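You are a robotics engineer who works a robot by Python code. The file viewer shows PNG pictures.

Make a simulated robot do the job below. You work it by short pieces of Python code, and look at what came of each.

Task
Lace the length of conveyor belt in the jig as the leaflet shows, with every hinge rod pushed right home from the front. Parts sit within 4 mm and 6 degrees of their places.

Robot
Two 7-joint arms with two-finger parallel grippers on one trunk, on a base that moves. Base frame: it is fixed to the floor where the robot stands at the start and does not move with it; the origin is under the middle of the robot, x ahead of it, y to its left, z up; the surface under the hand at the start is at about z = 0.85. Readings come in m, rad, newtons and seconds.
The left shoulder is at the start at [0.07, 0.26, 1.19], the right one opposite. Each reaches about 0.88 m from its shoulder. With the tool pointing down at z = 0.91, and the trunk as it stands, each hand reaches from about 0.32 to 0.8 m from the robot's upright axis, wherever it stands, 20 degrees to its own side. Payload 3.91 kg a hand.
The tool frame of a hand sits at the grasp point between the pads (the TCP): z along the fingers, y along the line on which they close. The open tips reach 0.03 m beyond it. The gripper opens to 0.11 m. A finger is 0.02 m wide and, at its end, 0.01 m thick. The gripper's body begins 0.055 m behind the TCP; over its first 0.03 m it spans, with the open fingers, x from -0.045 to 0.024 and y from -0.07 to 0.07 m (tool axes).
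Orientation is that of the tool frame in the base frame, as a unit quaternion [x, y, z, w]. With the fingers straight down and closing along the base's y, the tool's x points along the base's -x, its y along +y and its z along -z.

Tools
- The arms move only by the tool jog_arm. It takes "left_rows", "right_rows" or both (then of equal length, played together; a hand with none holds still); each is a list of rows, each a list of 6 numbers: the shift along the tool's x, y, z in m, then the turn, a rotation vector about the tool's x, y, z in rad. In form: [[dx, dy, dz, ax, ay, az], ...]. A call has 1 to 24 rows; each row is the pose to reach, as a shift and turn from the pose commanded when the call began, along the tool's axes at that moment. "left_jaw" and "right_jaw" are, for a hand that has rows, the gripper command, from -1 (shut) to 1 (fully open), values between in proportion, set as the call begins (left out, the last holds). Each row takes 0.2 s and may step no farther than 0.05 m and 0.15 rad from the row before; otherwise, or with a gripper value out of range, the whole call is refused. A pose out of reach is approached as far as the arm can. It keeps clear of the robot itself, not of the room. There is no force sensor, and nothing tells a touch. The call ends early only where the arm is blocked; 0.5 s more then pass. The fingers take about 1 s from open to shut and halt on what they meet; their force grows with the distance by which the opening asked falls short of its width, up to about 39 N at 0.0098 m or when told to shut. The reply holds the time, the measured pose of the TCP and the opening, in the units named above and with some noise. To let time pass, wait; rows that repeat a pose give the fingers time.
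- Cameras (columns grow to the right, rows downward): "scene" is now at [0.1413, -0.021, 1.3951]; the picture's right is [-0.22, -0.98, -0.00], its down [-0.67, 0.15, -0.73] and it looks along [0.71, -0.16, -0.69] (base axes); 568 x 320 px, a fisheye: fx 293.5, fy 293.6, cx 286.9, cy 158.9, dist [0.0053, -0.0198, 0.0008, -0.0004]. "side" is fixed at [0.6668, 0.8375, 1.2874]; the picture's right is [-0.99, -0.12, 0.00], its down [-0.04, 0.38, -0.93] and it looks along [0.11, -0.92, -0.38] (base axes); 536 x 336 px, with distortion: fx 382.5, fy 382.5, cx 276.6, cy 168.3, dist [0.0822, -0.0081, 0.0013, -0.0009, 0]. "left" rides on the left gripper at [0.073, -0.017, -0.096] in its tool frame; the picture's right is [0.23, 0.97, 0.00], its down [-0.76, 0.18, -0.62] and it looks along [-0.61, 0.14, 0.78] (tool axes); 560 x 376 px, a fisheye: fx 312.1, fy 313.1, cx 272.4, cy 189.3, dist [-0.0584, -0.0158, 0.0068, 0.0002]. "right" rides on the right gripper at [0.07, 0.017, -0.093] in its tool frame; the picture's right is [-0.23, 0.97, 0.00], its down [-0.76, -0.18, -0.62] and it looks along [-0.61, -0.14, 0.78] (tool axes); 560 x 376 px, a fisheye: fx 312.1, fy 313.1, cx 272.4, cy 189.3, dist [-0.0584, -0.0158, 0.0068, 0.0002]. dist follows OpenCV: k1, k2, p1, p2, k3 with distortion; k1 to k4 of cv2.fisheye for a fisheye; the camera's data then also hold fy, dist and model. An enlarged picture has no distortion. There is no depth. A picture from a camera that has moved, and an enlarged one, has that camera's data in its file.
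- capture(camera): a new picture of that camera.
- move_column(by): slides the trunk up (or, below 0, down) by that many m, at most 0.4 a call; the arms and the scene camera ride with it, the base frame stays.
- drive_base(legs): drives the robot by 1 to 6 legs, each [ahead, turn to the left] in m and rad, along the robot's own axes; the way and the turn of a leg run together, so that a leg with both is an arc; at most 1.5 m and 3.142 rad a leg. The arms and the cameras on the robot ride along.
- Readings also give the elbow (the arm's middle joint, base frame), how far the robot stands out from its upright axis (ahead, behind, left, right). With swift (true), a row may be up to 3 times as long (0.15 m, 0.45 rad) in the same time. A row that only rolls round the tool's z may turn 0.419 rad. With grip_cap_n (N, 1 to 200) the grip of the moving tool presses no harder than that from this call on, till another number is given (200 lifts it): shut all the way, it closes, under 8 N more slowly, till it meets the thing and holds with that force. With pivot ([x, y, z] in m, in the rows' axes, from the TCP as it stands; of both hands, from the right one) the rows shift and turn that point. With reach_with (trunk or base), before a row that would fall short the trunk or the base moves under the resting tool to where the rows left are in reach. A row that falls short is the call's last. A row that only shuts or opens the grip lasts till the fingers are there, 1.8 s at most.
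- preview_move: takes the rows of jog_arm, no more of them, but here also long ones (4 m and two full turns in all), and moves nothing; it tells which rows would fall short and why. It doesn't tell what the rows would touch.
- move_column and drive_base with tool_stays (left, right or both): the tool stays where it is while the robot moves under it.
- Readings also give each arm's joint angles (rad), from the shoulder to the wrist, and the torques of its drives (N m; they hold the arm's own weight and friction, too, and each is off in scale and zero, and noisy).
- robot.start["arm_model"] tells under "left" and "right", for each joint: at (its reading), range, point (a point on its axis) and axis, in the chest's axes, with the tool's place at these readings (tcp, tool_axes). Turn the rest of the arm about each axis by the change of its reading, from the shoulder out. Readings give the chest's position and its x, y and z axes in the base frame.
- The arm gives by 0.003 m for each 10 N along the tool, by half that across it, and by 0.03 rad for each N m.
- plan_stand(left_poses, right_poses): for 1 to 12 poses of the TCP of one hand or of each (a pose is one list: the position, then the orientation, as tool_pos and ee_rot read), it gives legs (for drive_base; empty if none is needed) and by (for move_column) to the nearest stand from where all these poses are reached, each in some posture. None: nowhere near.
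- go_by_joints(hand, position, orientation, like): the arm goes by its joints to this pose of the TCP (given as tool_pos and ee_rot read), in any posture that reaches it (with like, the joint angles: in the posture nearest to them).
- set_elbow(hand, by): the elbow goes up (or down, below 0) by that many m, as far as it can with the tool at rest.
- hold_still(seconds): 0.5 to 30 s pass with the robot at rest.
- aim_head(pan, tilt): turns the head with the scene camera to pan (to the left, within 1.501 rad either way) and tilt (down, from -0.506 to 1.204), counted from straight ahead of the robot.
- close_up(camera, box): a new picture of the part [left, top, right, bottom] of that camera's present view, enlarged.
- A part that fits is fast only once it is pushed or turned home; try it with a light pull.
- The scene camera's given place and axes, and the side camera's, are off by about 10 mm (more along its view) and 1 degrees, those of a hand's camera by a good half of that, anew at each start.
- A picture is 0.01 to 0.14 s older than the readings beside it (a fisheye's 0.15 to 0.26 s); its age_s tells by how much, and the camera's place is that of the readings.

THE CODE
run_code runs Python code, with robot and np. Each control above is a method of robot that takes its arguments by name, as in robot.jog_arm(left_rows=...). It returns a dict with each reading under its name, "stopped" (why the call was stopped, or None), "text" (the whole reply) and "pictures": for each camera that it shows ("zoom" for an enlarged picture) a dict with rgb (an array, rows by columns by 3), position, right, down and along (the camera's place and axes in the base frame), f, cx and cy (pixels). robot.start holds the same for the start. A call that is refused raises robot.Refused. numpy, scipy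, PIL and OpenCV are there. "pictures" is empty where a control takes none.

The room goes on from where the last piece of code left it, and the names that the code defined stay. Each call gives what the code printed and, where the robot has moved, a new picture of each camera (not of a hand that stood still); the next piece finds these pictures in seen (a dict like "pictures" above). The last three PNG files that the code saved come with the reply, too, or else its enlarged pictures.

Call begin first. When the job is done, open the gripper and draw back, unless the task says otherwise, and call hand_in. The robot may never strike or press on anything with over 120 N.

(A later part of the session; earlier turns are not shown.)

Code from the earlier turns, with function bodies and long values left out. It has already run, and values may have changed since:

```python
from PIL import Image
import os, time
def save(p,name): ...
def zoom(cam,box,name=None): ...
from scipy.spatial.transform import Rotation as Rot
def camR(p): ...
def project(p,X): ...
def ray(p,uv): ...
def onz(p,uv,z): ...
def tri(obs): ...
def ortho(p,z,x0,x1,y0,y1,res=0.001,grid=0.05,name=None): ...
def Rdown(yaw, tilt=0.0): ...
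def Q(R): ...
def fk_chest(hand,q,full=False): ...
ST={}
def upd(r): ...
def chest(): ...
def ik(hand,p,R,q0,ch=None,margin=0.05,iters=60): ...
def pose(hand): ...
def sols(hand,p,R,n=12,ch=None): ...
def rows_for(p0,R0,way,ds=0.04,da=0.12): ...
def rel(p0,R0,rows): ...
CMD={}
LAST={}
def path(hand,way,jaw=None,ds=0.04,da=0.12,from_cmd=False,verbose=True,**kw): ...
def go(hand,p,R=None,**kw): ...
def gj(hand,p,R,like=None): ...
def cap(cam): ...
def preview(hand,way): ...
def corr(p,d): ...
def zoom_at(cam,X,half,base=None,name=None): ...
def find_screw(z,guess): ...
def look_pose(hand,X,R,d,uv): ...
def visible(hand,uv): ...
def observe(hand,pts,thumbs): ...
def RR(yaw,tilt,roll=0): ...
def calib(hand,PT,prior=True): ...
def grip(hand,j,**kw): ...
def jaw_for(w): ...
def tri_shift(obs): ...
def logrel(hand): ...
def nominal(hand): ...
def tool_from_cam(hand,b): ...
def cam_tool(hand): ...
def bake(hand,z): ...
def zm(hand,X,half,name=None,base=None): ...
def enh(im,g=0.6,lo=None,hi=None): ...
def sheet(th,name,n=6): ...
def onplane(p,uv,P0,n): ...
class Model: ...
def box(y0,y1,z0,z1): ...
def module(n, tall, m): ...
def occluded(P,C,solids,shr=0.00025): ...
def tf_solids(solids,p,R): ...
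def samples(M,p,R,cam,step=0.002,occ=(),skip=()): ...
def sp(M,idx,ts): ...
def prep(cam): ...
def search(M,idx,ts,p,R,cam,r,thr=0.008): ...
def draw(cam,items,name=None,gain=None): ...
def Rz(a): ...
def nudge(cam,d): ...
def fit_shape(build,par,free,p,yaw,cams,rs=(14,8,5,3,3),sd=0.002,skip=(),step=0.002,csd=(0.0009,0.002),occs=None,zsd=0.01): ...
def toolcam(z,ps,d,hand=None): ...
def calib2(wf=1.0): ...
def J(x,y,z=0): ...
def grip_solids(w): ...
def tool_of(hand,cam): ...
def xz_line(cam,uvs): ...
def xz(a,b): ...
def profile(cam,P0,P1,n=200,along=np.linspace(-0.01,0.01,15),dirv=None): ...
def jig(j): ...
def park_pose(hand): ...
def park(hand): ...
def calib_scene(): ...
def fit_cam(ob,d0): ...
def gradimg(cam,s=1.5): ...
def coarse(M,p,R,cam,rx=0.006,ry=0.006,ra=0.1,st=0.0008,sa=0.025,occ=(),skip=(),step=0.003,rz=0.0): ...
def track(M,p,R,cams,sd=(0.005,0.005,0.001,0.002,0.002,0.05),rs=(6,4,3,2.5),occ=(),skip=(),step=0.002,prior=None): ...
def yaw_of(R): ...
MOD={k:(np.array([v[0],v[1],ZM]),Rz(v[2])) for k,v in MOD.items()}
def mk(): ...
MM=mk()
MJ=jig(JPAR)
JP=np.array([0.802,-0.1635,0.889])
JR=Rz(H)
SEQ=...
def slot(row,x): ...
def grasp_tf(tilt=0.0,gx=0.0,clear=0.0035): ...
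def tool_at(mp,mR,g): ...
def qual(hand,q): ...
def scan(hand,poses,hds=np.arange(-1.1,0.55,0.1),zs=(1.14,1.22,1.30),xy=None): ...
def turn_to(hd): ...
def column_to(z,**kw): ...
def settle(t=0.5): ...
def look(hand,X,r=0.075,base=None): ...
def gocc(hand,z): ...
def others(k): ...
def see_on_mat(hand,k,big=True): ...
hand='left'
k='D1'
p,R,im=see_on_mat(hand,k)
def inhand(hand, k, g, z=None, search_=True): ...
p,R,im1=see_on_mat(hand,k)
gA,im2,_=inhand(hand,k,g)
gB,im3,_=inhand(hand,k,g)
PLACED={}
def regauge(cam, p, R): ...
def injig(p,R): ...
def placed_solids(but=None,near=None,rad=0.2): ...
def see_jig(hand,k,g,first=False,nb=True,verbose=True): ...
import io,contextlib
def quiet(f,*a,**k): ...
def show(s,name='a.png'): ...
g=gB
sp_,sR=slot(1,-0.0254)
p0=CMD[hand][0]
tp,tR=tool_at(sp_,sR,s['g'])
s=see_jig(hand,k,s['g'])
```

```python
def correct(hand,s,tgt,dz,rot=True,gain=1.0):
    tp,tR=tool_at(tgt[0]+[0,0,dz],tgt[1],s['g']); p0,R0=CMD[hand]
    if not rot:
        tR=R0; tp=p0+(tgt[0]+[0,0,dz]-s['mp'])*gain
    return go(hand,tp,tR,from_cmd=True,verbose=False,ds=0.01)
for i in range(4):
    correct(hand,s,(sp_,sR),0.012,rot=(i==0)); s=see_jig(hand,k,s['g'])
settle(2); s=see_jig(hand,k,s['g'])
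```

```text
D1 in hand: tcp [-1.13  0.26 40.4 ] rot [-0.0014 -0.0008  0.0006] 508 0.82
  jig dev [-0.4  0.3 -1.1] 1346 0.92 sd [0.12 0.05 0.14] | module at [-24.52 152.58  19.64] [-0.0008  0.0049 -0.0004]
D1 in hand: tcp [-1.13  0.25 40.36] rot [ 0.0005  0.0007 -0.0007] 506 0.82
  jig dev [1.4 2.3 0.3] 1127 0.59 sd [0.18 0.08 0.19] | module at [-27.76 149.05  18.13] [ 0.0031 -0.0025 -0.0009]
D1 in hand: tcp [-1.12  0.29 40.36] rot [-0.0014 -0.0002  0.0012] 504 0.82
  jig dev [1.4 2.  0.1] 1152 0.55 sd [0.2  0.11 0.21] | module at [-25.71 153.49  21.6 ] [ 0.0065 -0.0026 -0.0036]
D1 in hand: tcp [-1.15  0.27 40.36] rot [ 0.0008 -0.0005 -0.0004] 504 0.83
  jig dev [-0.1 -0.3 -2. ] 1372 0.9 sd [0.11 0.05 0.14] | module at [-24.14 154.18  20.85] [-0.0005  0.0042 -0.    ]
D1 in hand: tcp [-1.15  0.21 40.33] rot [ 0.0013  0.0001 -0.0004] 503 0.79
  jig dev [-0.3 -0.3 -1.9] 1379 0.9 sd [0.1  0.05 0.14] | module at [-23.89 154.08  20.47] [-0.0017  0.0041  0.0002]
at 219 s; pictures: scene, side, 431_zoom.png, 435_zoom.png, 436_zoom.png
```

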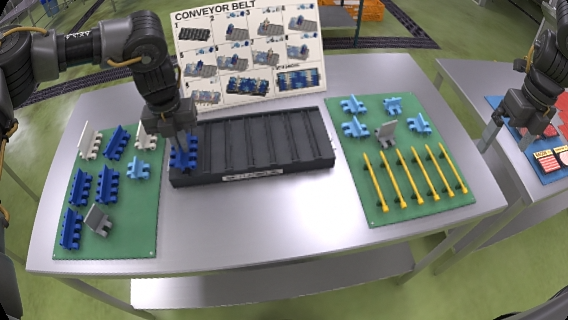

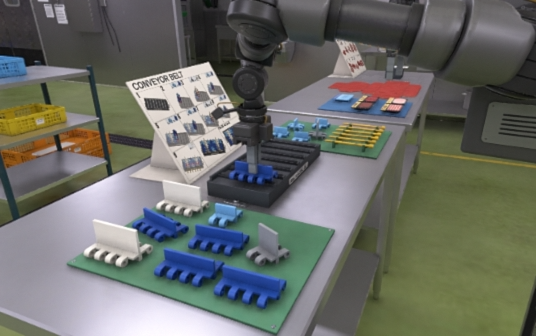

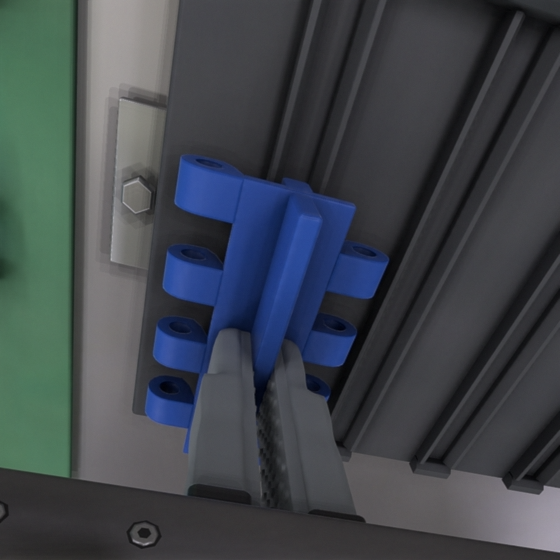

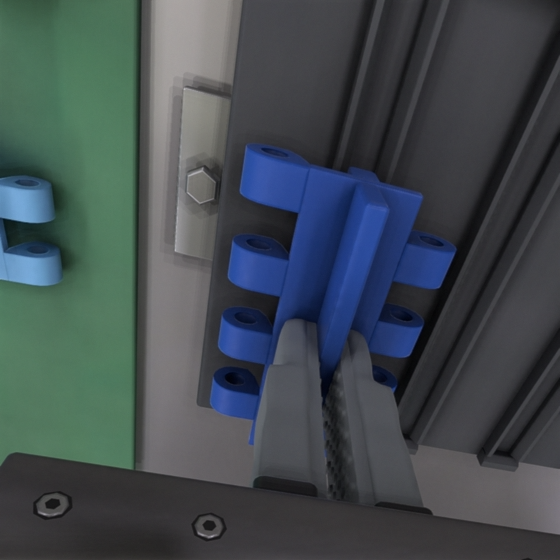

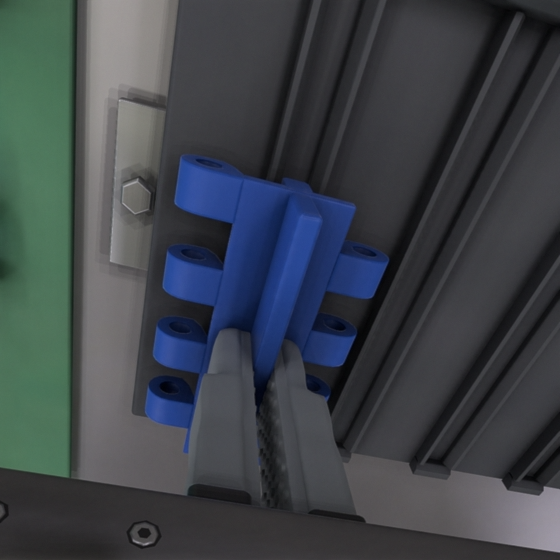

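```python
DEV={'left':np.array([-0.0005,0.0003,-0.0013]),'right':np.zeros(3)}
def fit_jig(hand,z1,z2,occ):
    sd=(0.003,0.003,0.002,0.003,0.003,0.005); starts=[JP+DEV[hand]]
    starts.append(coarse(MJ,JP+DEV[hand],JR,z1,rx=0.004,ry=0.004,ra=0.0,rz=0.0025,st=0.0007,occ=occ,step=0.005)[0])
    for dy in(-0.0017,0.0017,-0.0034,0.0034):
        for dx in (0,-0.002,0.002): starts.append(JP+DEV[hand]+JR@[dx,dy,0])
    best=None
    for i,p in enumerate(starts):
        p,R,info=track(MJ,p,JR,[z1],sd=sd,occ=occ,step=0.005,rs=(5,4,3,2.5),prior=(JP,JR)); sc=info['n']*info['inl']
        if best is None or sc>best[0]: best=(sc,p,R,info)
        if i>=1 and best[3]['inl']>0.87: break
    p,R,info=track(MJ,best[1],best[2],[z1,z2],sd=sd,occ=occ,step=0.003,rs=(3,2.5,2.5),prior=(JP,JR))
    if info['inl']>0.8: DEV[hand]=0.6*DEV[hand]+0.4*(p-JP)
    return p,R,info
def see_jig(hand,k,g,nb=True,verbose=True):
    settle(); b=cap(hand); tp,tR=tool_of(hand,bake(hand,b)); mp=tp+tR@(-g[1].T@g[0])
    z2=look(hand,mp+JR@[0.005,0.012,-0.005],0.075,base=b)
    z1=bake(hand,zoom(hand,[150,0,430,250]))
    prep(z1);prep(z2)
    g2,_,ih=quiet(inhand,hand,k,g,z2,search_=False)
    if ih['inl']<0.7:
        g3,_,ih3=quiet(inhand,hand,k,g,z2,search_=True)
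        if ih3['inl']*ih3['n']>ih['inl']*ih['n']: g2,ih=g3,ih3
    tp,tR=tool_of(hand,z2); mR=tR@g2[1].T; mp=tp-mR@g2[0]
    for a in('position','right','down','along'): z1[a]=z2[a]
    own=gocc(hand,z2)+tf_solids(MM[k[0]].solids,mp,mR); occ=own+placed_solids(near=mp)
    p,R,info=fit_jig(hand,z1,z2,occ)
    z1=regauge(z1,p,R); z2=regauge(z2,p,R); tp,tR=tool_of(hand,z2); mR=tR@g2[1].T; mp=tp-mR@g2[0]
    own=gocc(hand,z2)+tf_solids(MM[k[0]].solids,mp,mR); occ=own+placed_solids(near=mp)
    CMD[hand]=(tp,tR); a,r=injig(mp,mR)
    items=[(MJ,JP,JR,(255,0,0),occ),(MM[k[0]],mp,mR,(255,255,0),gocc(hand,z2))]; NB={}
    if nb:
        for kk,(pp,RR_) in PLACED.items():
            d=JR.T@(pp-mp)
            if abs(d[1])<0.06 and abs(d[0])<0.085:
                oc=own+placed_solids(kk,mp)+tf_solids(MJ.solids,JP,JR)
                p2,R2,inf=track(MM[kk[0]],pp,RR_,[z1,z2],sd=(0.002,0.001,0.0004,0.004,0.003,0.01),occ=oc,rs=(5,4,3,2.5))
                if inf['n']>60: NB[kk]=(p2,R2,inf); items.append((MM[kk[0]],p2,R2,(0,255,0),oc))
    if verbose:
        print(k,'at',(a*1e3).round(2),r.round(3),'grip',(g2[0]*1e3).round(1),ih['inl'],'| jig',((p-JP)*1e3).round(1),info['n'],info['inl'],'|',' '.join('%s %s %d %.2f'%(kk,(injig(*v[:2])[0]*1e3).round(1),v[2]['n'],v[2]['inl']) for kk,v in NB.items()))
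    return dict(g=g2,a=a,r=r,nb=NB,z1=z1,z2=z2,items=items,mp=mp,mR=mR,info=info,ih=ih)
t0=time.time()
for i in range(5):
    correct(hand,s,(sp_,sR),0.012,rot=False); s=see_jig(hand,k,s['g'])
print(time.time()-t0); show(s)
```

```text
D1 at [-25.86 152.32  21.05] [-0.002  0.003  0.001] grip [-1.1  0.2 40.4] 0.8 | jig [-0.9  1.  -1.8] 1340 0.92 | 
D1 at [-25.86 152.13  19.62] [-0.001  0.003  0.001] grip [-1.1  0.2 40.3] 0.8 | jig [-1.   0.9 -1.3] 1337 0.92 | 
D1 at [-25.48 153.01  20.21] [-0.     0.003  0.   ] grip [-1.1  0.2 40.4] 0.81 | jig [-0.   0.7 -2. ] 1357 0.9 | 
D1 at [-24.3  152.76  19.73] [-0.002  0.003  0.001] grip [-1.1  0.2 40.4] 0.78 | jig [-0.1  0.4 -2.5] 1361 0.91 | 
D1 at [-26.11 151.89  19.97] [-0.001  0.003  0.001] grip [-1.1  0.2 40.4] 0.81 | jig [-1.5 -0.1 -2.7] 1347 0.91 | 
49.84614324569702
at 224 s; pictures: scene, side, a.png
```

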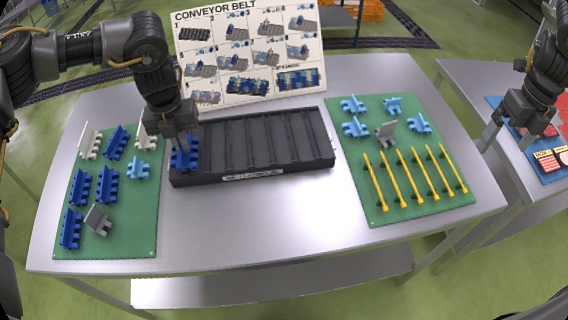

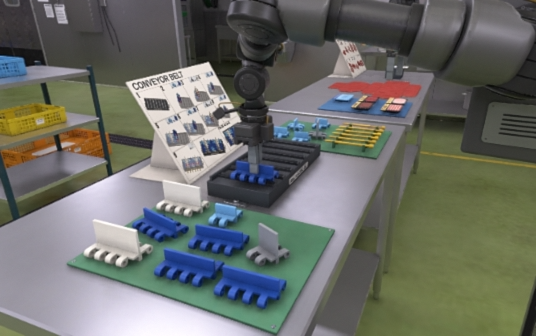

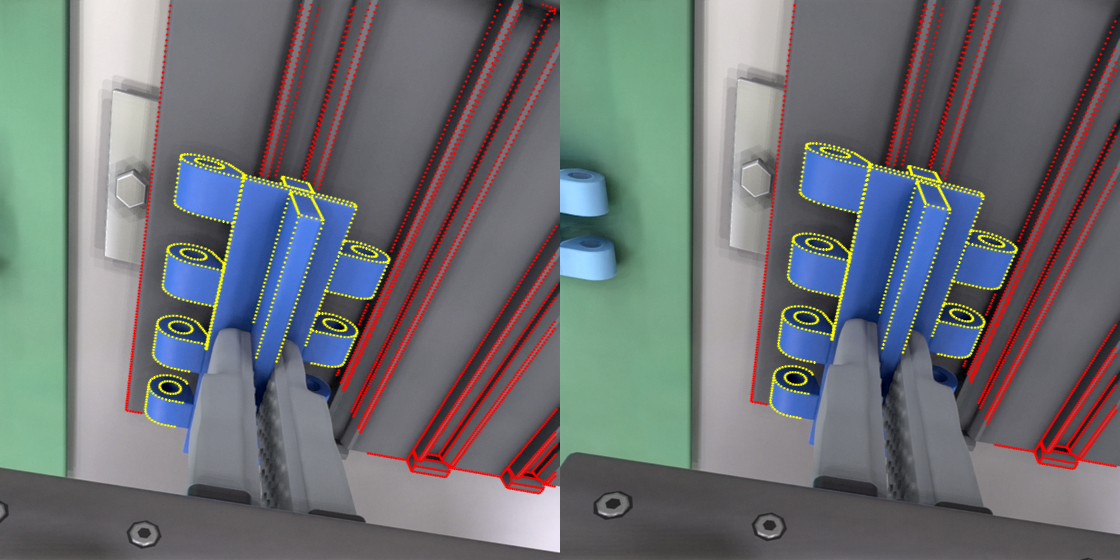

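```python
class Servo:
    # keeps the commanded place of the held thing (jig frame) and the mean offset between that and what is seen
    def __init__(s,hand,a,R): s.hand=hand; s.c=np.array(a,float); s.R=R; s.obs=[np.zeros(3)]
    def bias(s):
        o=np.array(s.obs[-4:]); w=0.7**np.arange(len(o))[::-1]; return (o*w[:,None]).sum(0)/w.sum()
    def rows(s,pts,**kw):
        b=s.bias(); cs=[np.array(p)-b for p in pts]
        rows=[np.r_[s.R.T@JR@(c-s.c),0,0,0].tolist() for c in cs]
        r=upd(robot.jog_arm(**{s.hand+'_rows':rows},**kw)); s.c=cs[-1]; CMD.pop(s.hand,None)
        if r['stopped']: print('STOPPED',r['stopped'])
        return r['stopped']
    def to(s,a,ds=0.004,**kw):
        a=np.array(a,float); a0=s.c+s.bias(); n=max(1,int(np.ceil(np.linalg.norm(a-a0)/ds)))
        return s.rows([a0+(a-a0)*i/n for i in range(1,n+1)],**kw)
    def seen(s,a): s.obs.append(np.array(a)-s.c)
sv=Servo(hand,s['a'],CMD[hand][1]); sv.obs=[np.array([0.0004,0.0002,0])]
tg=np.array([-0.0256,0.1524,0.008])
sv.to(tg+[0,0,0.0055]); s=see_jig(hand,k,s['g']); sv.seen(s['a'])
sv.to(tg+[0,0,-0.0005],ds=0.002); s=see_jig(hand,k,s['g']); show(s); print(ST['left_joint torques'])
```

```text
D1 at [-25.79 151.69  14.75] [-0.002  0.004  0.001] grip [-1.2  0.2 40.3] 0.79 | jig [-0.4  0.4 -2.6] 1336 0.89 | 
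D1 at [-24.22 152.38   8.37] [-0.002  0.    -0.001] grip [-1.2  0.2 40.5] 0.82 | jig [-1.1  0.9 -2.1] 1246 0.89 | 
[29.57, 0.26, 4.59, -1.27, -0.49, 0.11, 0.01]
at 227 s; pictures: scene, left, side, a.png
```

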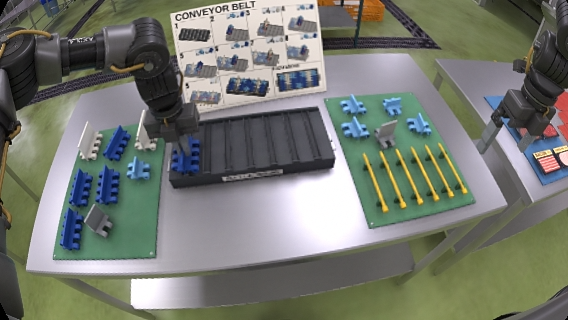

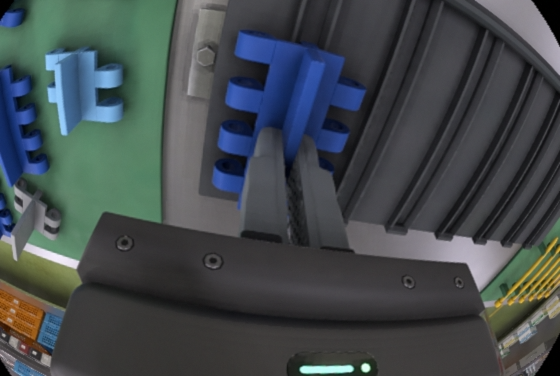

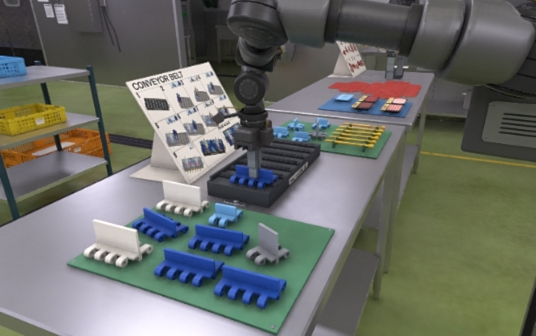

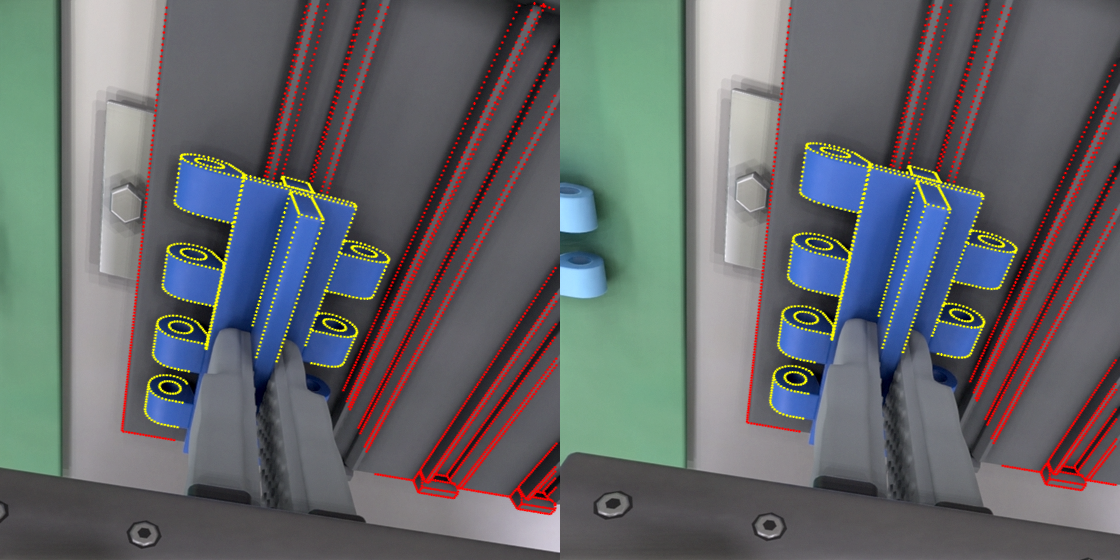

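```python
sv.seen(s['a'])
for i in range(5):
    if abs(s['a'][0]-tg[0])<0.00035: break
    sv.to(tg+[0,0,0.0003]); s=see_jig(hand,k,s['g']); sv.seen(s['a'])
def release(hand,k,s):
    PLACED[k]=(s['mp'].copy(),s['mR'].copy()); MOD.pop(k,None)
    grip(hand,jaw_for(0.03))
    CMD[hand]=tool_of(hand,s['z2']); go(hand,CMD[hand][0]+[0,0,0.05],from_cmd=True,ds=0.015,verbose=False)
    return survey(hand,PLACED[k][0])
def survey(hand,X,rad=(0.09,0.06)):
    settle(); b=cap(hand); z1=bake(hand,zoom(hand,[150,0,430,250])); z2=look(hand,X+JR@[0,0.015,0],0.08,base=b); prep(z1); prep(z2)
    for a in('position','right','down','along'): z1[a]=z2[a]
    occ=gocc(hand,z2)+placed_solids(near=X); p,R,info=fit_jig(hand,z1,z2,occ); z1=regauge(z1,p,R); z2=regauge(z2,p,R); CMD[hand]=tool_of(hand,z2)
    items=[(MJ,JP,JR,(255,0,0),gocc(hand,z2)+placed_solids(near=X))]; txt=''
    for kk,(pp,RR_) in list(PLACED.items()):
        d=JR.T@(pp-X)
        if abs(d[1])<rad[1] and abs(d[0])<rad[0]:
            oc=gocc(hand,z2)+placed_solids(kk,X)+tf_solids(MJ.solids,JP,JR)
            p2,R2,inf=track(MM[kk[0]],pp,RR_,[z1,z2],sd=(0.002,0.001,0.002,0.02,0.02,0.01),occ=oc,rs=(5,4,3,2.5))
            a,r=injig(p2,R2); txt+='\n   %s %s %s n%d %.2f'%(kk,(a*1e3).round(2),r.round(3),inf['n'],inf['inl'])
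            if inf['n']>150 and inf['inl']>0.6 and info['inl']>0.8:
                items.append((MM[kk[0]],p2,R2,(0,255,0),oc))
                if abs(a[2]-0.008)<0.001: PLACED[kk]=(J(a[0],a[1],0.008),JR@Rz(r[2]))
    print('survey: jig',((p-JP)*1e3).round(1),info['n'],info['inl'],txt)
    return dict(z1=z1,z2=z2,items=items)
u=release(hand,k,s); show(u)
```

```text
D1 at [-24.22 152.4    8.38] [-0.001  0.    -0.001] grip [-1.2  0.3 40.5] 0.83 | jig [-1.1  0.9 -2.1] 1243 0.89 | 
D1 at [-25.45 152.52   8.38] [-0.001 -0.003  0.001] grip [-1.2  0.2 40.5] 0.83 | jig [-0.2  0.4 -2.8] 1247 0.9 | 
survey: jig [-0.7  0.2 -1.8] 1439 0.91 
   D1 [-24.78 151.79   8.2 ] [-0.002 -0.005  0.002] n1345 0.82
at 231 s; pictures: scene, left, side, a.png
```

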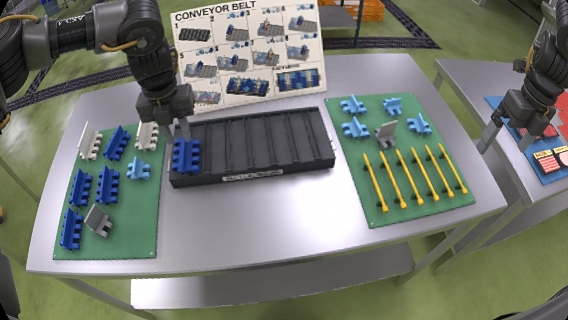

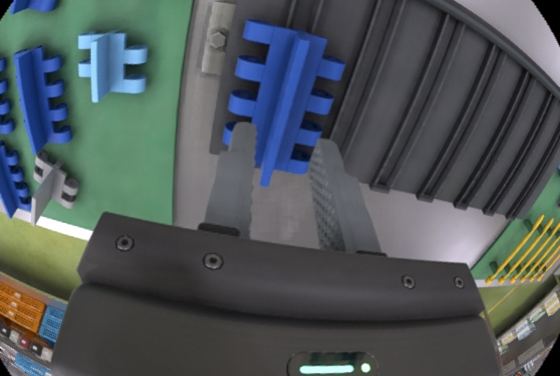

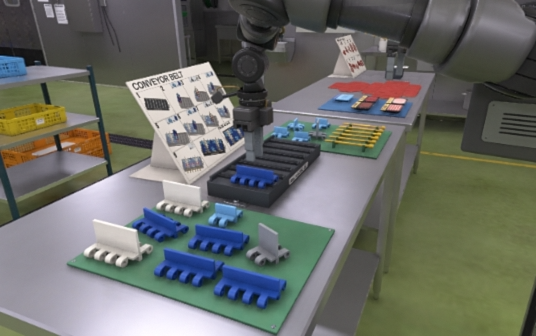

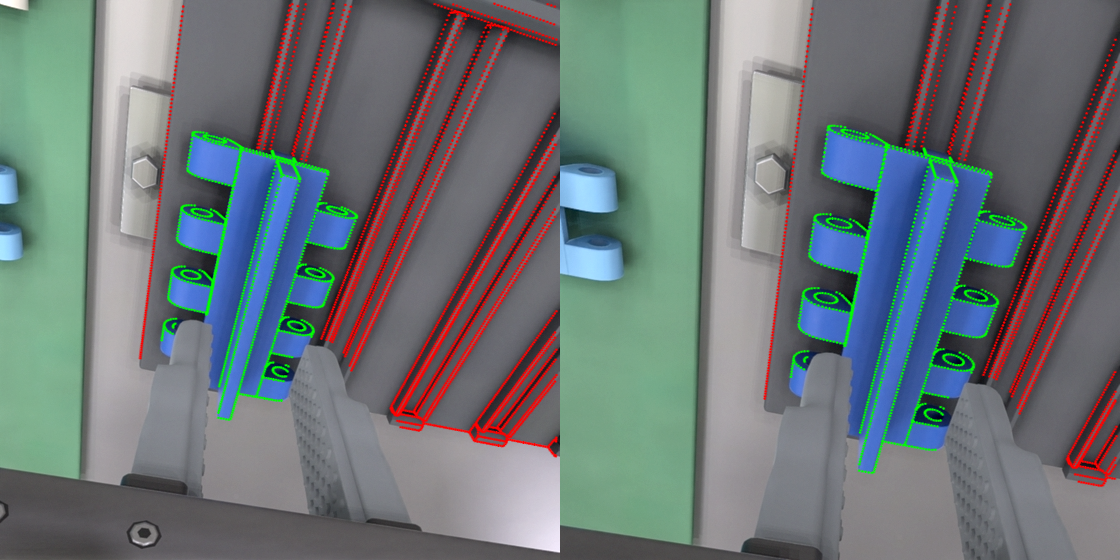

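```python
NOMX={k:x_ for _,k,_,x_ in SEQ}; ROW={k:r_ for r_,k,_,_ in SEQ}
ZT=1.03   # TCP travel height
def pick(hand,k,flip=False):
    g=grasp_tf(); F=Rz(np.pi) if flip else np.eye(3); MOD[k]=(MOD[k][0],MOD[k][1]@F)
    tp,tR=tool_at(*MOD[k],g); p0,R0=pose(hand); hv=0.045 if k[0] in 'DL' else 0.06
    way=([(np.r_[p0[:2],ZT],R0)] if p0[2]<ZT-0.005 else [])+[(np.r_[tp[:2],ZT],tR),(tp+[0,0,hv],tR)]
    if not path(hand,way,jaw=jaw_for(0.034),verbose=False): return None
    p,R,im0=see_on_mat(hand,k)
    if np.linalg.norm(p-MOD[k][0])>0.006: print('unexpected place'); Image.fromarray(im0).save('a.png'); return None
    tp,tR=tool_at(p,R,g)
    if not path(hand,[(tp+[0,0,hv-0.015],tR),(tp,tR)],from_cmd=True,ds=0.015,verbose=False): return None
    w=grip(hand,-1)
    if not 0.003<w<0.0075: print('bad width',w); return None
    go(hand,CMD[hand][0]+[0,0,0.03],from_cmd=True,ds=0.015,verbose=False)
    g2,im,info=inhand(hand,k,g); Image.fromarray(im).save('c.png')
    if info['inl']<0.6 or np.linalg.norm(g2[0]-g[0])>0.005: print('bad grasp'); return None
    go(hand,np.r_[CMD[hand][0][:2],ZT],from_cmd=True,verbose=False)
    return g2
def target_off(k,s):
    lo,hi=-0.0011,0.0011; partner=False
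    for kk in PLACED:
        pp=s['nb'][kk][0] if (kk in s['nb'] and s['nb'][kk][2]['n']>150 and s['nb'][kk][2]['inl']>0.55) else PLACED[kk][0]
        o=(JR.T@(pp-JP))[0]-NOMX[kk]; half=lambda q:0.0508 if q[0] in 'DW' else 0.0254
        if ROW[kk]==ROW[k]:
            partner=True
            if NOMX[kk]<NOMX[k]: lo=max(lo,o-0.0006)
            else: hi=min(hi,o+0.0006)
        elif abs(ROW[kk]-ROW[k])==1:
            if abs(NOMX[kk]-NOMX[k])<half(k)+half(kk)-0.005: lo=max(lo,o-0.00095); hi=min(hi,o+0.00095)
    return (lo+hi)/2,(hi-lo)/2,partner
def place(hand,k,g):
    row,x0=ROW[k],NOMX[k]; y0=(4-row)*0.0508; part=[kk for kk in PLACED if ROW[kk]==row]
    away=np.sign(x0) if part else 0; h1=0.070 if (part and part[0][0] in 'GW') else (0.044 if part else 0.035)
    tp,tR=tool_at(J(x0+away*0.003,y0,0.008),JR,g)
    if not path(hand,[(np.r_[tp[:2],ZT],tR),(tp+[0,0,h1],tR)],verbose=False): return None
    s=see_jig(hand,k,g); LAST['s']=s
    if s['info']['inl']<0.75: print('poor jig fit'); show(s); return None
    correct(hand,s,(J(x0+away*0.0025,y0,0.008),JR),h1); 
    if part: s=see_jig(hand,k,s['g']); correct(hand,s,(J(x0+away*0.0022,y0,0.008),JR),0.0195,rot=False)
    else: go(hand,CMD[hand][0]-[0,0,h1-0.0195],from_cmd=True,verbose=False,ds=0.01)
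    s=see_jig(hand,k,s['g']); LAST['s']=s
    return insert(hand,k,s)
def insert(hand,k,s):
    row,x0=ROW[k],NOMX[k]; y0=(4-row)*0.0508
    sv=Servo(hand,s['a'],CMD[hand][1]); LAST['sv']=sv
    def see():
        s2=see_jig(hand,k,LAST['s']['g']); LAST['s']=s2
        if s2['info']['inl']<0.72 or s2['ih']['inl']<0.55: show(s2); raise RuntimeError('poor fit')
        return s2
    for attempt in range(4):
        for i in range(4):
            o,w,partner=target_off(k,s); tg=np.array([x0+o,y0,0.008]); e=s['a']-tg
            if i>0 and abs(e[0])<0.0004 and abs(e[1])<0.001 and abs((sv.c+sv.bias()-tg)[0])<0.0004: break
            sv.to(tg+[0,0,0.0185]); s=see(); sv.seen(s['a'])
        print('  enter: offset %.2f +- %.2f'%(o*1e3,w*1e3))
        sv.to(tg+[0,0,0.011],ds=0.0025); s=see()
        if s['a'][2]<0.008+0.0135 and np.abs(s['r'][:2]).max()<0.03: break
        print('  held up; retry'); sv.to(tg+[0,0,0.0185]); s=see(); sv.seen(s['a'])
    else: show(s); return None
    sv.seen(s['a'])
    fin=tg+[0 if partner else np.sign(x0)*0.0003,0,0]
    sv.to(fin+[0,0,-0.0008],ds=0.003); s=see()
    if s['a'][2]>0.0092:
        print('  not down yet'); sv.to(fin+[0,0,-0.0025],ds=0.003); s=see()
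        if s['a'][2]>0.0095: show(s); return None
    for i in range(3):
        e=s['a'][0]-fin[0]
        if abs(e)<0.00055: break
        sv.obs.append(np.r_[s['a'][:2]-sv.c[:2],sv.bias()[2]]); sv.to(fin+[0,0,0.0001*i]); s=see()
    show(s,'a.png'); u=release(hand,k,s); show(u,'b.png'); return u
t0=time.time()
g=pick('left','L1')
if g: u=place('left','L1',g)
print(time.time()-t0)
```

```text
L1 seen [0.8643 0.1229 0.8613] -0.269 450 0.72
L1 in hand: tcp [ 1.66  0.17 40.05] rot [ 0.0015  0.0015 -0.0028] 273 0.77
L1 at [ 55.26 152.67  52.55] [ 0.001  0.002 -0.   ] grip [ 1.6  0.1 39.9] 0.8 | jig [-1.   0.1 -2.8] 1956 0.89 | D1 [-24.6 151.7   8. ] 170 0.93
L1 at [ 53.4  152.71  52.36] [0.    0.003 0.   ] grip [ 1.5  0.  39.9] 0.81 | jig [-1.2 -1.  -2.7] 1962 0.88 | D1 [-24.6 151.7   8. ] 174 0.91
L1 at [ 51.92 154.53  27.75] [-0.     0.002  0.   ] grip [ 1.5  0.  39.9] 0.82 | jig [-1.9  0.3 -2.1] 1435 0.91 | D1 [-24.5 151.6   8. ] 116 0.91
L1 at [ 51.8  152.01  27.35] [ 0.002  0.    -0.001] grip [ 1.6  0.1 39.9] 0.82 | jig [-2.4  1.2 -4. ] 1392 0.92 | D1 [-24.6 151.7   8. ] 139 0.92
L1 at [ 50.86 152.13  26.86] [ 0.002  0.001 -0.   ] grip [ 1.6  0.1 40. ] 0.82 | jig [-1.5  0.4 -1.7] 1420 0.92 | D1 [-24.9 151.7   8. ] 138 0.91
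L1 at [ 51.98 151.76  26.59] [ 0.002  0.004 -0.001] grip [ 1.5  0.1 39.9] 0.81 | jig [-3.2  0.8 -1.8] 1400 0.91 | D1 [-24.9 151.7   8. ] 147 0.92
L1 at [ 51.48 152.83  27.31] [ 0.002  0.001 -0.001] grip [ 1.6  0.1 40. ] 0.8 | jig [-1.9  0.3 -3. ] 1428 0.92 | D1 [-24.9 151.7   8. ] 132 0.92
  enter: offset 0.56 +- 0.54
L1 at [ 50.88 152.55  17.51] [-0.     0.005 -0.   ] grip [ 1.4 -0.  39.7] 0.79 | jig [-1.8  0.4 -2.4] 1319 0.87 | D1 [-25.1 151.8   8.1] 125 0.93
L1 at [ 51.7  152.51   8.43] [-0.006  0.007  0.001] grip [ 1.4  0.  39.9] 0.75 | jig [-1.7 -1.  -2.5] 1119 0.88 | D1 [-25.1 151.7   8. ] 127 0.94
survey: jig [-1.2  0.7 -3.1] 1517 0.84 
   D1 [-25.55 151.51   6.98] [-0.01   0.001 -0.003] n400 0.90
   L1 [ 51.67 152.44   8.32] [-0.006  0.002  0.003] n744 0.82
145.27106261253357
at 255 s; pictures: scene, left, side, c.png, a.png, b.png
```

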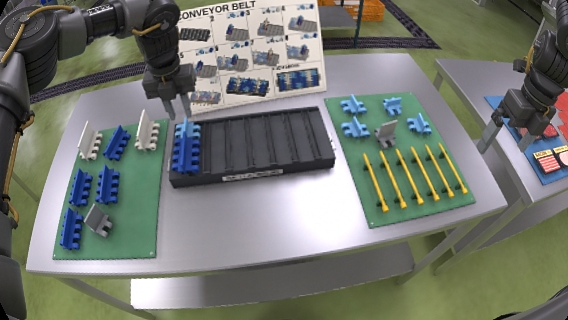

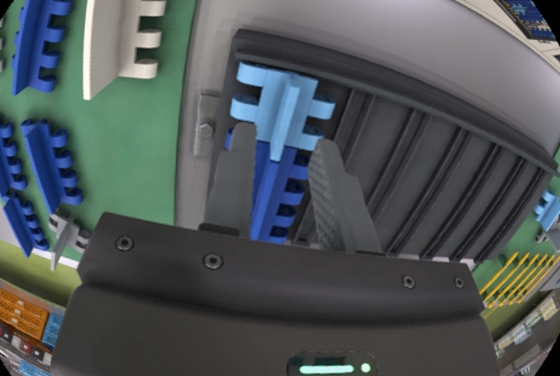

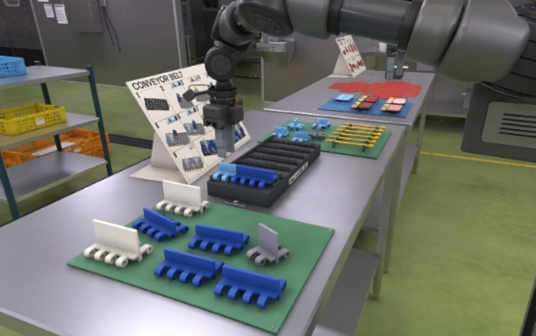

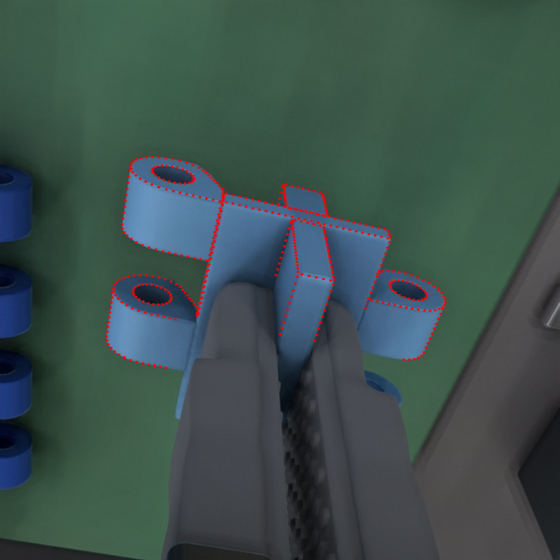

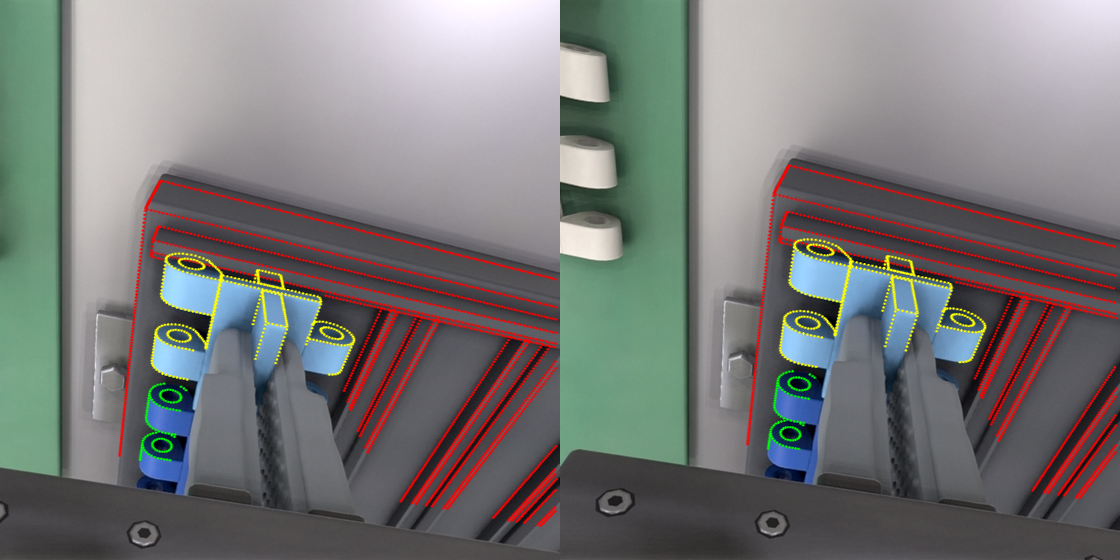

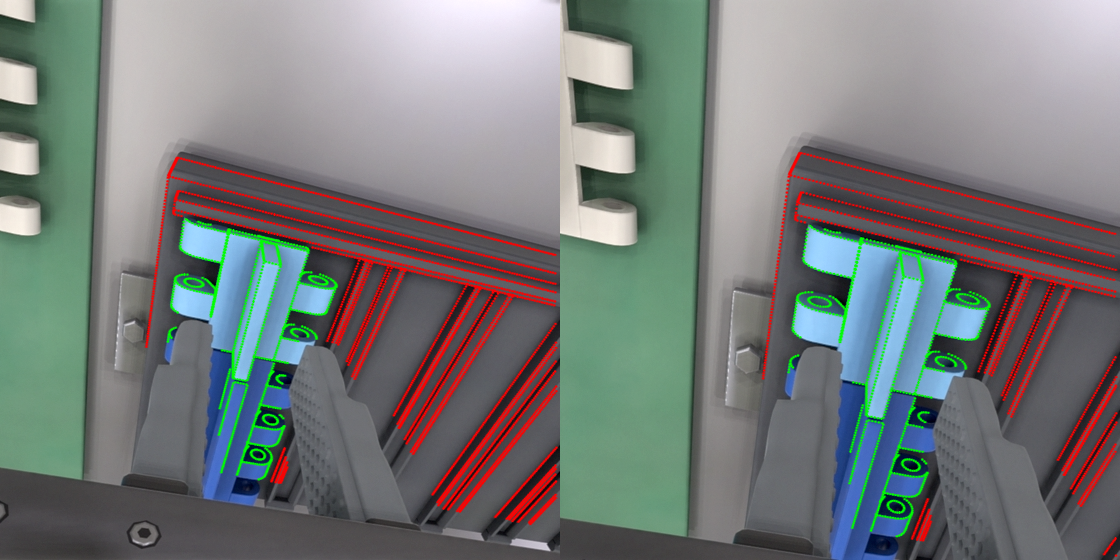

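```python
def inhand(hand,k,g,z=None,search_=True):
    M=MM[k[0]]; p0=-g[1].T@g[0]; R0=g[1].T
    if z is None:
        settle(); b=cap(hand); tp,tR=tool_of(hand,bake(hand,b)); z=look(hand,tp+tR@p0,0.065 if k[0] in 'DW' else 0.05,base=b)
    tp,tR=tool_of(hand,z); p,R=tp+tR@p0,tR@R0; occ=gocc(hand,z)
    if p[2]<JP[2]+0.075 and abs((JR.T@(p-JP))[1])<0.19:
        dv=DEV[hand]; occ=occ+tf_solids(placed_solids(near=p,rad=0.11)+tf_solids(MJ.solids[-1:],JP,JR),dv,np.eye(3))
    if search_: p,R=coarse(M,p,R,z,rx=0.004,ry=0.001,ra=0.0,rz=0.003,occ=occ)
    p,R,info=track(M,p,R,[z],occ=occ,sd=(0.003,0.002,0.003,0.02,0.03,0.02))
    g2=(R.T@(tp-p),R.T@tR)
    print(k,'in hand: tcp',(g2[0]*1e3).round(2),'rot',(Rot.from_matrix(g2[1]@g[1].T).as_rotvec()).round(4),info['n'],info['inl'])
    return g2,draw(z,[(M,p,R,(255,0,0),occ)]),info
def target_off(k,s):
    lo,hi=-0.0010,0.0010; partner=False
    for kk in PLACED:
        pp=s['nb'][kk][0] if (kk in s['nb'] and s['nb'][kk][2]['n']>100 and s['nb'][kk][2]['inl']>0.6) else PLACED[kk][0]
        o=(JR.T@(pp-JP))[0]-NOMX[kk]; half=lambda q:0.0508 if q[0] in 'DW' else 0.0254
        if ROW[kk]==ROW[k]:
            partner=True
            if NOMX[kk]<NOMX[k]: lo=max(lo,o-0.0005)
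            else: hi=min(hi,o+0.0005)
        elif abs(ROW[kk]-ROW[k])==1:
            if abs(NOMX[kk]-NOMX[k])<half(k)+half(kk)-0.005: lo=max(lo,o-0.00095); hi=min(hi,o+0.00095)
    return (lo+hi)/2,(hi-lo)/2,partner
PLACED['D1']=(J(-0.0252,0.1517,0.008),JR)
go('left',np.r_[CMD['left'][0][:2],ZT],from_cmd=True,verbose=False)
turn_to(-0.66)
g=pick('left','G1')
if g: u=place('left','G1',g)
```

```text
base [0.2184, 0.0299, -0.66]
G1 seen [0.7542 0.2488 0.8615] -0.727 363 0.82
bad width 0.0
at 262 s; pictures: scene, right, left, side, 560_zoom.png
```

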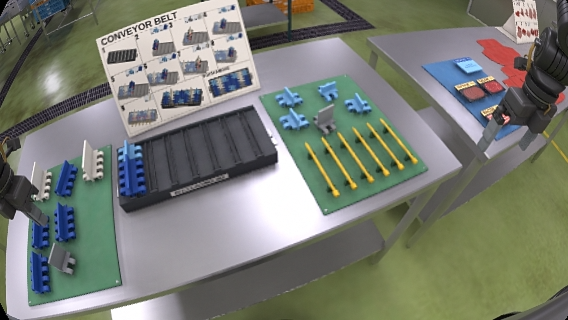

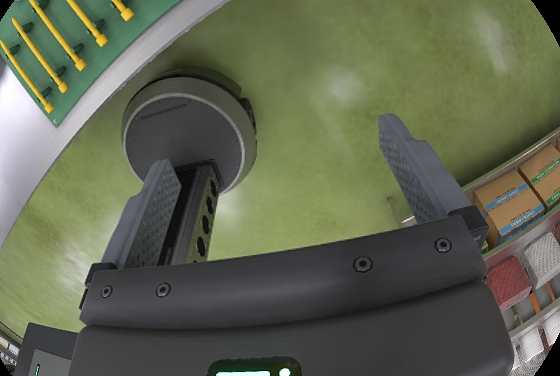

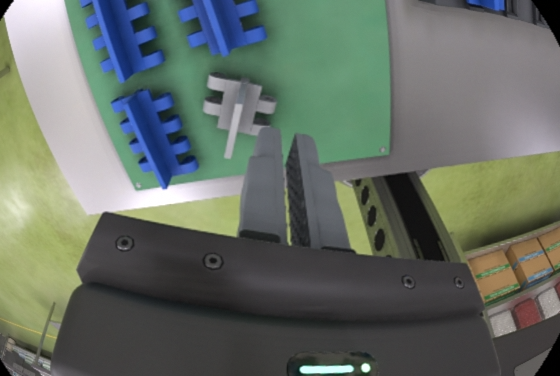

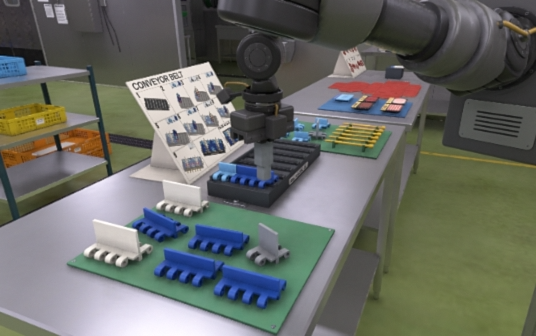

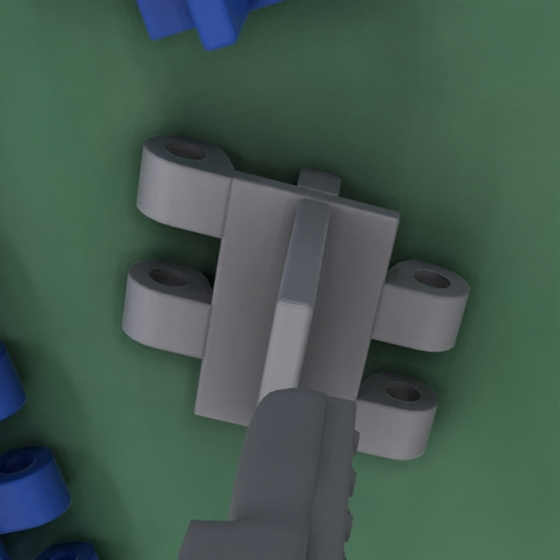

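```python
print(LAST['r']['text']); print(pose('left')[0],CMD.get('left')[0]); print([ (k_,v) for k_,v in LAST['r'].items() if k_ not in robot.start and k_!='pictures'])
```

```text
clock: 261.7
left_tool_pos: [0.7676, 0.2003, 1.0265]
left_ee_rot: [0.938, -0.345, -0.002, -0.003]
left_grip_width: 0.0339
left_joint angles: [2.651, 1.292, -2.553, 2.342, -1.461, 0.234, -0.695]
left_joint torques: [10.83, -20.82, 5.45, -1.88, -0.22, 0.03, -0.05]
left_elbow: [0.714, 0.4312, 1.3121]
left hand out of reach, approached as far as the arm can: row 1 (row 1: joint 3, 5 at its end (1 is at the shoulder); short by 0.013 m and 0.0 rad)
right_tool_pos: [0.2857, -0.5746, 1.0948]
right_ee_rot: [0.947, -0.32, 0.0, -0.003]
right_grip_width: 0.1099
right_joint angles: [2.491, 1.026, -2.34, 2.058, -1.421, 0.41, -0.688]
right_joint torques: [13.41, -10.45, 6.06, -1.54, -0.09, -0.02, -0.12]
right_elbow: [0.0457, -0.5564, 1.3747]
left joints allow a turn about the tool's z of: [2.269, -3.665]
trunk travel left (down, up): [-0.727, 0.213]
robot x, y, heading: [0.2184, 0.0299, -0.66]
stands out: [0.52, 0.284, 0.698, 0.654]
chest position: [0.2208, 0.03, 1.2165]
chest axes: [[0.7927, -0.6096, 0.0001], [0.6096, 0.7927, -0.0001], [0.0, 0.0002, 1.0]]
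head pan, tilt: [-0.03, 0.901]
[0.7678 0.2003 1.0263] [0.75419024 0.24875506 0.90297355]
[('left hand out of reach, approached as far as the arm can', 'row 1 (row 1: joint 3, 5 at its end (1 is at the shoulder); short by 0.013 m and 0.0 rad)'), ("left joints allow a turn about the tool's z of", [2.269, -3.665])]
at 262 s; pictures: none, as the robot has not moved
```

```python
def short(r): return [v for k_,v in r.items() if 'out of reach' in k_ or 'short' in k_]
def path(hand,way,jaw=None,ds=0.04,da=0.12,from_cmd=False,verbose=True,check=True,**kw):
    p0,R0=CMD[hand] if (from_cmd and hand in CMD) else pose(hand)
    rows=rows_for(p0,R0,way,ds,da); r=None
    if check and len(rows)>3:
        t=robot.preview_move(**{hand+'_rows':rel(p0,R0,[(np.asarray(p,float),R) for p,R in way])})['text']; LAST['pv']=t
        if 'short' in t and 'none' not in t.split('\n')[0].lower(): print('PREVIEW',t); return False
    while rows:
        ch,rows=rows[:22],rows[22:]
        a={hand+'_rows':rel(p0,R0,ch)}
        if jaw is not None: a[hand+'_jaw']=jaw
        r=upd(robot.jog_arm(**a,**kw)); LAST['r']=r
        if r['stopped'] or short(r):
            print('STOPPED',hand,r['stopped'],short(r)); CMD.pop(hand,None); return False
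        p0,R0=ch[-1]; CMD[hand]=(p0,R0)
    p,R=pose(hand); e=p-p0
    if np.linalg.norm(e)>0.01: print('BIG err',hand,(e*1000).round(1)); CMD.pop(hand,None); return False
    return True
def go(hand,p,R=None,**kw):
    if R is None: R=CMD[hand][1] if hand in CMD else pose(hand)[1]
    if not path(hand,[(p,R)],**kw): raise RuntimeError('move failed')
    return True
_rows=Servo.rows
def rows2(s,pts,**kw):
    b=s.bias(); cs=[np.array(p)-b for p in pts]
    rows=[np.r_[s.R.T@JR@(c-s.c),0,0,0].tolist() for c in cs]
    r=upd(robot.jog_arm(**{s.hand+'_rows':rows},**kw)); LAST['r']=r; s.c=cs[-1]; CMD.pop(s.hand,None)
    if r['stopped'] or short(r): raise RuntimeError('STOPPED %s %s'%(r['stopped'],short(r)))
Servo.rows=rows2
CMD.clear(); grip('left',jaw_for(0.034))
tp,tR=tool_at(*MOD['G1'],grasp_tf())
print(preview('left',[(np.r_[tp[:2],ZT],tR),(tp,tR)]))
column_to(1.29); print(ST['left_joint angles'])
print(preview('left',[(np.r_[tp[:2],ZT],tR),(tp,tR)]))
for k_ in('G1','W1'):
    a=tool_at(*MOD[k_],grasp_tf()); b=tool_at(*slot(2,NOMX[k_]),grasp_tf())
    print(k_,preview('left',[(np.r_[a[0][:2],ZT],a[1]),a,(np.r_[a[0][:2],ZT],a[1]),(np.r_[b[0][:2],ZT],b[1]),b]))
```

```text
left hand would fall short: row 1, 2 (row 1: joint 3, 5 at its end (1 is at the shoulder); short by 0.05 m and 0.035 rad; another posture of the arm reaches the last pose; with reach_with the robot looks for a place from which the rows are in reach)
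[2.653, 1.292, -2.553, 2.342, -1.463, 0.234, -0.695]
left hand would fall short: row 1 (row 1: joint 3, 5 at its end (1 is at the shoulder); short by 0.081 m and 0.0 rad; another posture of the arm reaches the last pose; with reach_with the robot looks for a place from which the rows are in reach)
G1 left hand would fall short: row 1, 3 (row 1: joint 3, 5 at its end (1 is at the shoulder); short by 0.081 m and 0.0 rad; another posture of the arm reaches the last pose; with reach_with the robot looks for a place from which the rows are in reach)
W1 every row is in reach
at 265 s; pictures: scene, right, left, side
```

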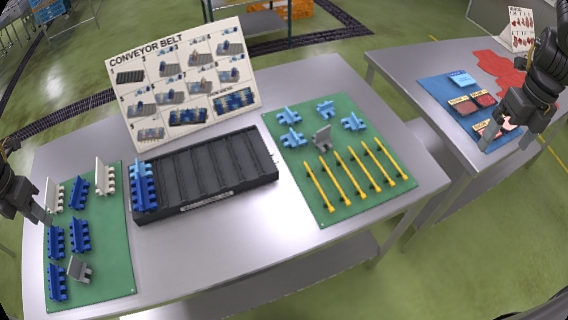

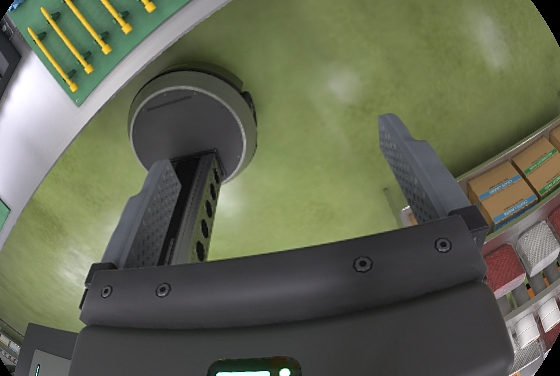

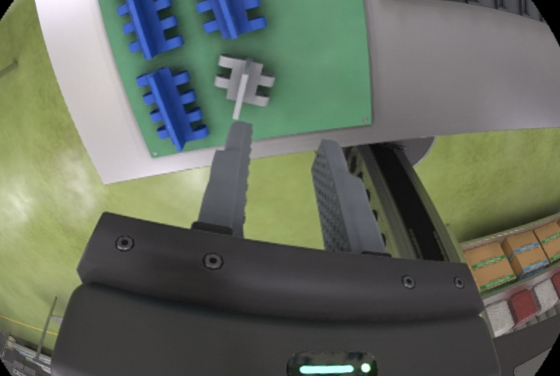

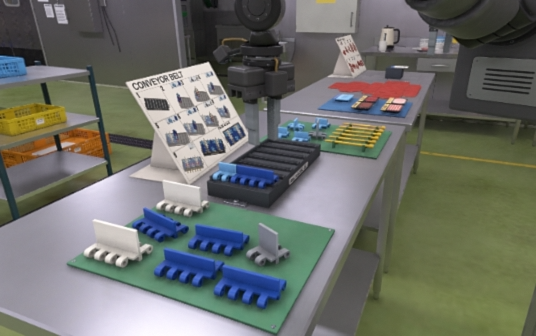

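```python
def cycle_preview(hand,k_,flip=False):
    F=Rz(np.pi) if flip else np.eye(3)
    a=tool_at(MOD[k_][0],MOD[k_][1]@F,grasp_tf()); b=tool_at(*slot(ROW[k_],NOMX[k_]),grasp_tf())
    t=preview(hand,[(np.r_[a[0][:2],ZT],a[1]),a,(np.r_[a[0][:2],ZT],a[1]),(np.r_[b[0][:2],ZT],b[1]),b,(np.r_[b[0][:2],ZT],b[1])]); print(k_,t); return 'every row' in t
turn_to(-0.36); column_to(1.24)
if cycle_preview('left','G1'):
    g=pick('left','G1')
    if g: u=place('left','G1',g)
```

```text
base [0.2201, 0.0301, -0.352]
G1 every row is in reach
G1 seen [0.7529 0.249  0.8612] -0.722 476 0.73
G1 in hand: tcp [-0.45  0.17 42.2 ] rot [ 0.0018 -0.0071 -0.005 ] 309 0.76
G1 at [-53.73 105.76  48.46] [-0.    -0.008 -0.001] grip [-0.3  0.1 42.1] 0.85 | jig [-1.  -1.1 -2.2] 1563 0.89 | D1 [-25.5 152.1   8.4] 1235 0.67
G1 at [-49.6  100.22  27.68] [ 0.002  0.    -0.003] grip [-0.3  0.1 42. ] 0.83 | jig [-1.5  0.7 -2.1] 1323 0.9 | D1 [-25.4 152.    8.7] 1275 0.75
G1 at [-51.1  101.94  26.29] [ 0.002 -0.001 -0.001] grip [-0.3  0.1 42.1] 0.83 | jig [-0.2 -0.2 -2.2] 1333 0.88 | D1 [-25.5 152.    8.6] 1190 0.74
  enter: offset -0.09 +- 0.91
G1 at [-51.1  101.34  19.42] [ 0.     0.001 -0.001] grip [-0.3  0.1 41.9] 0.82 | jig [-1.3 -1.3 -1.4] 1259 0.87 | D1 [-25.5 152.1   8.6] 1234 0.75
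G1 at [-50.53 101.49   9.5 ] [ 0.002 -0.004 -0.001] grip [-0.6 -0.1 41.4] 0.8 | jig [-1.2  0.4 -1.9] 1177 0.85 | D1 [-25.6 152.    8.6] 1158 0.72
  not down yet
G1 at [-50.58 101.54   9.58] [ 0.001 -0.008  0.   ] grip [-0.6 -0.1 41.3] 0.82 | jig [-1.2  0.4 -2. ] 1180 0.85 | D1 [-25.6 152.    8.6] 1187 0.75
at 286 s; pictures: scene, right, left, side, c.png, a.png
```

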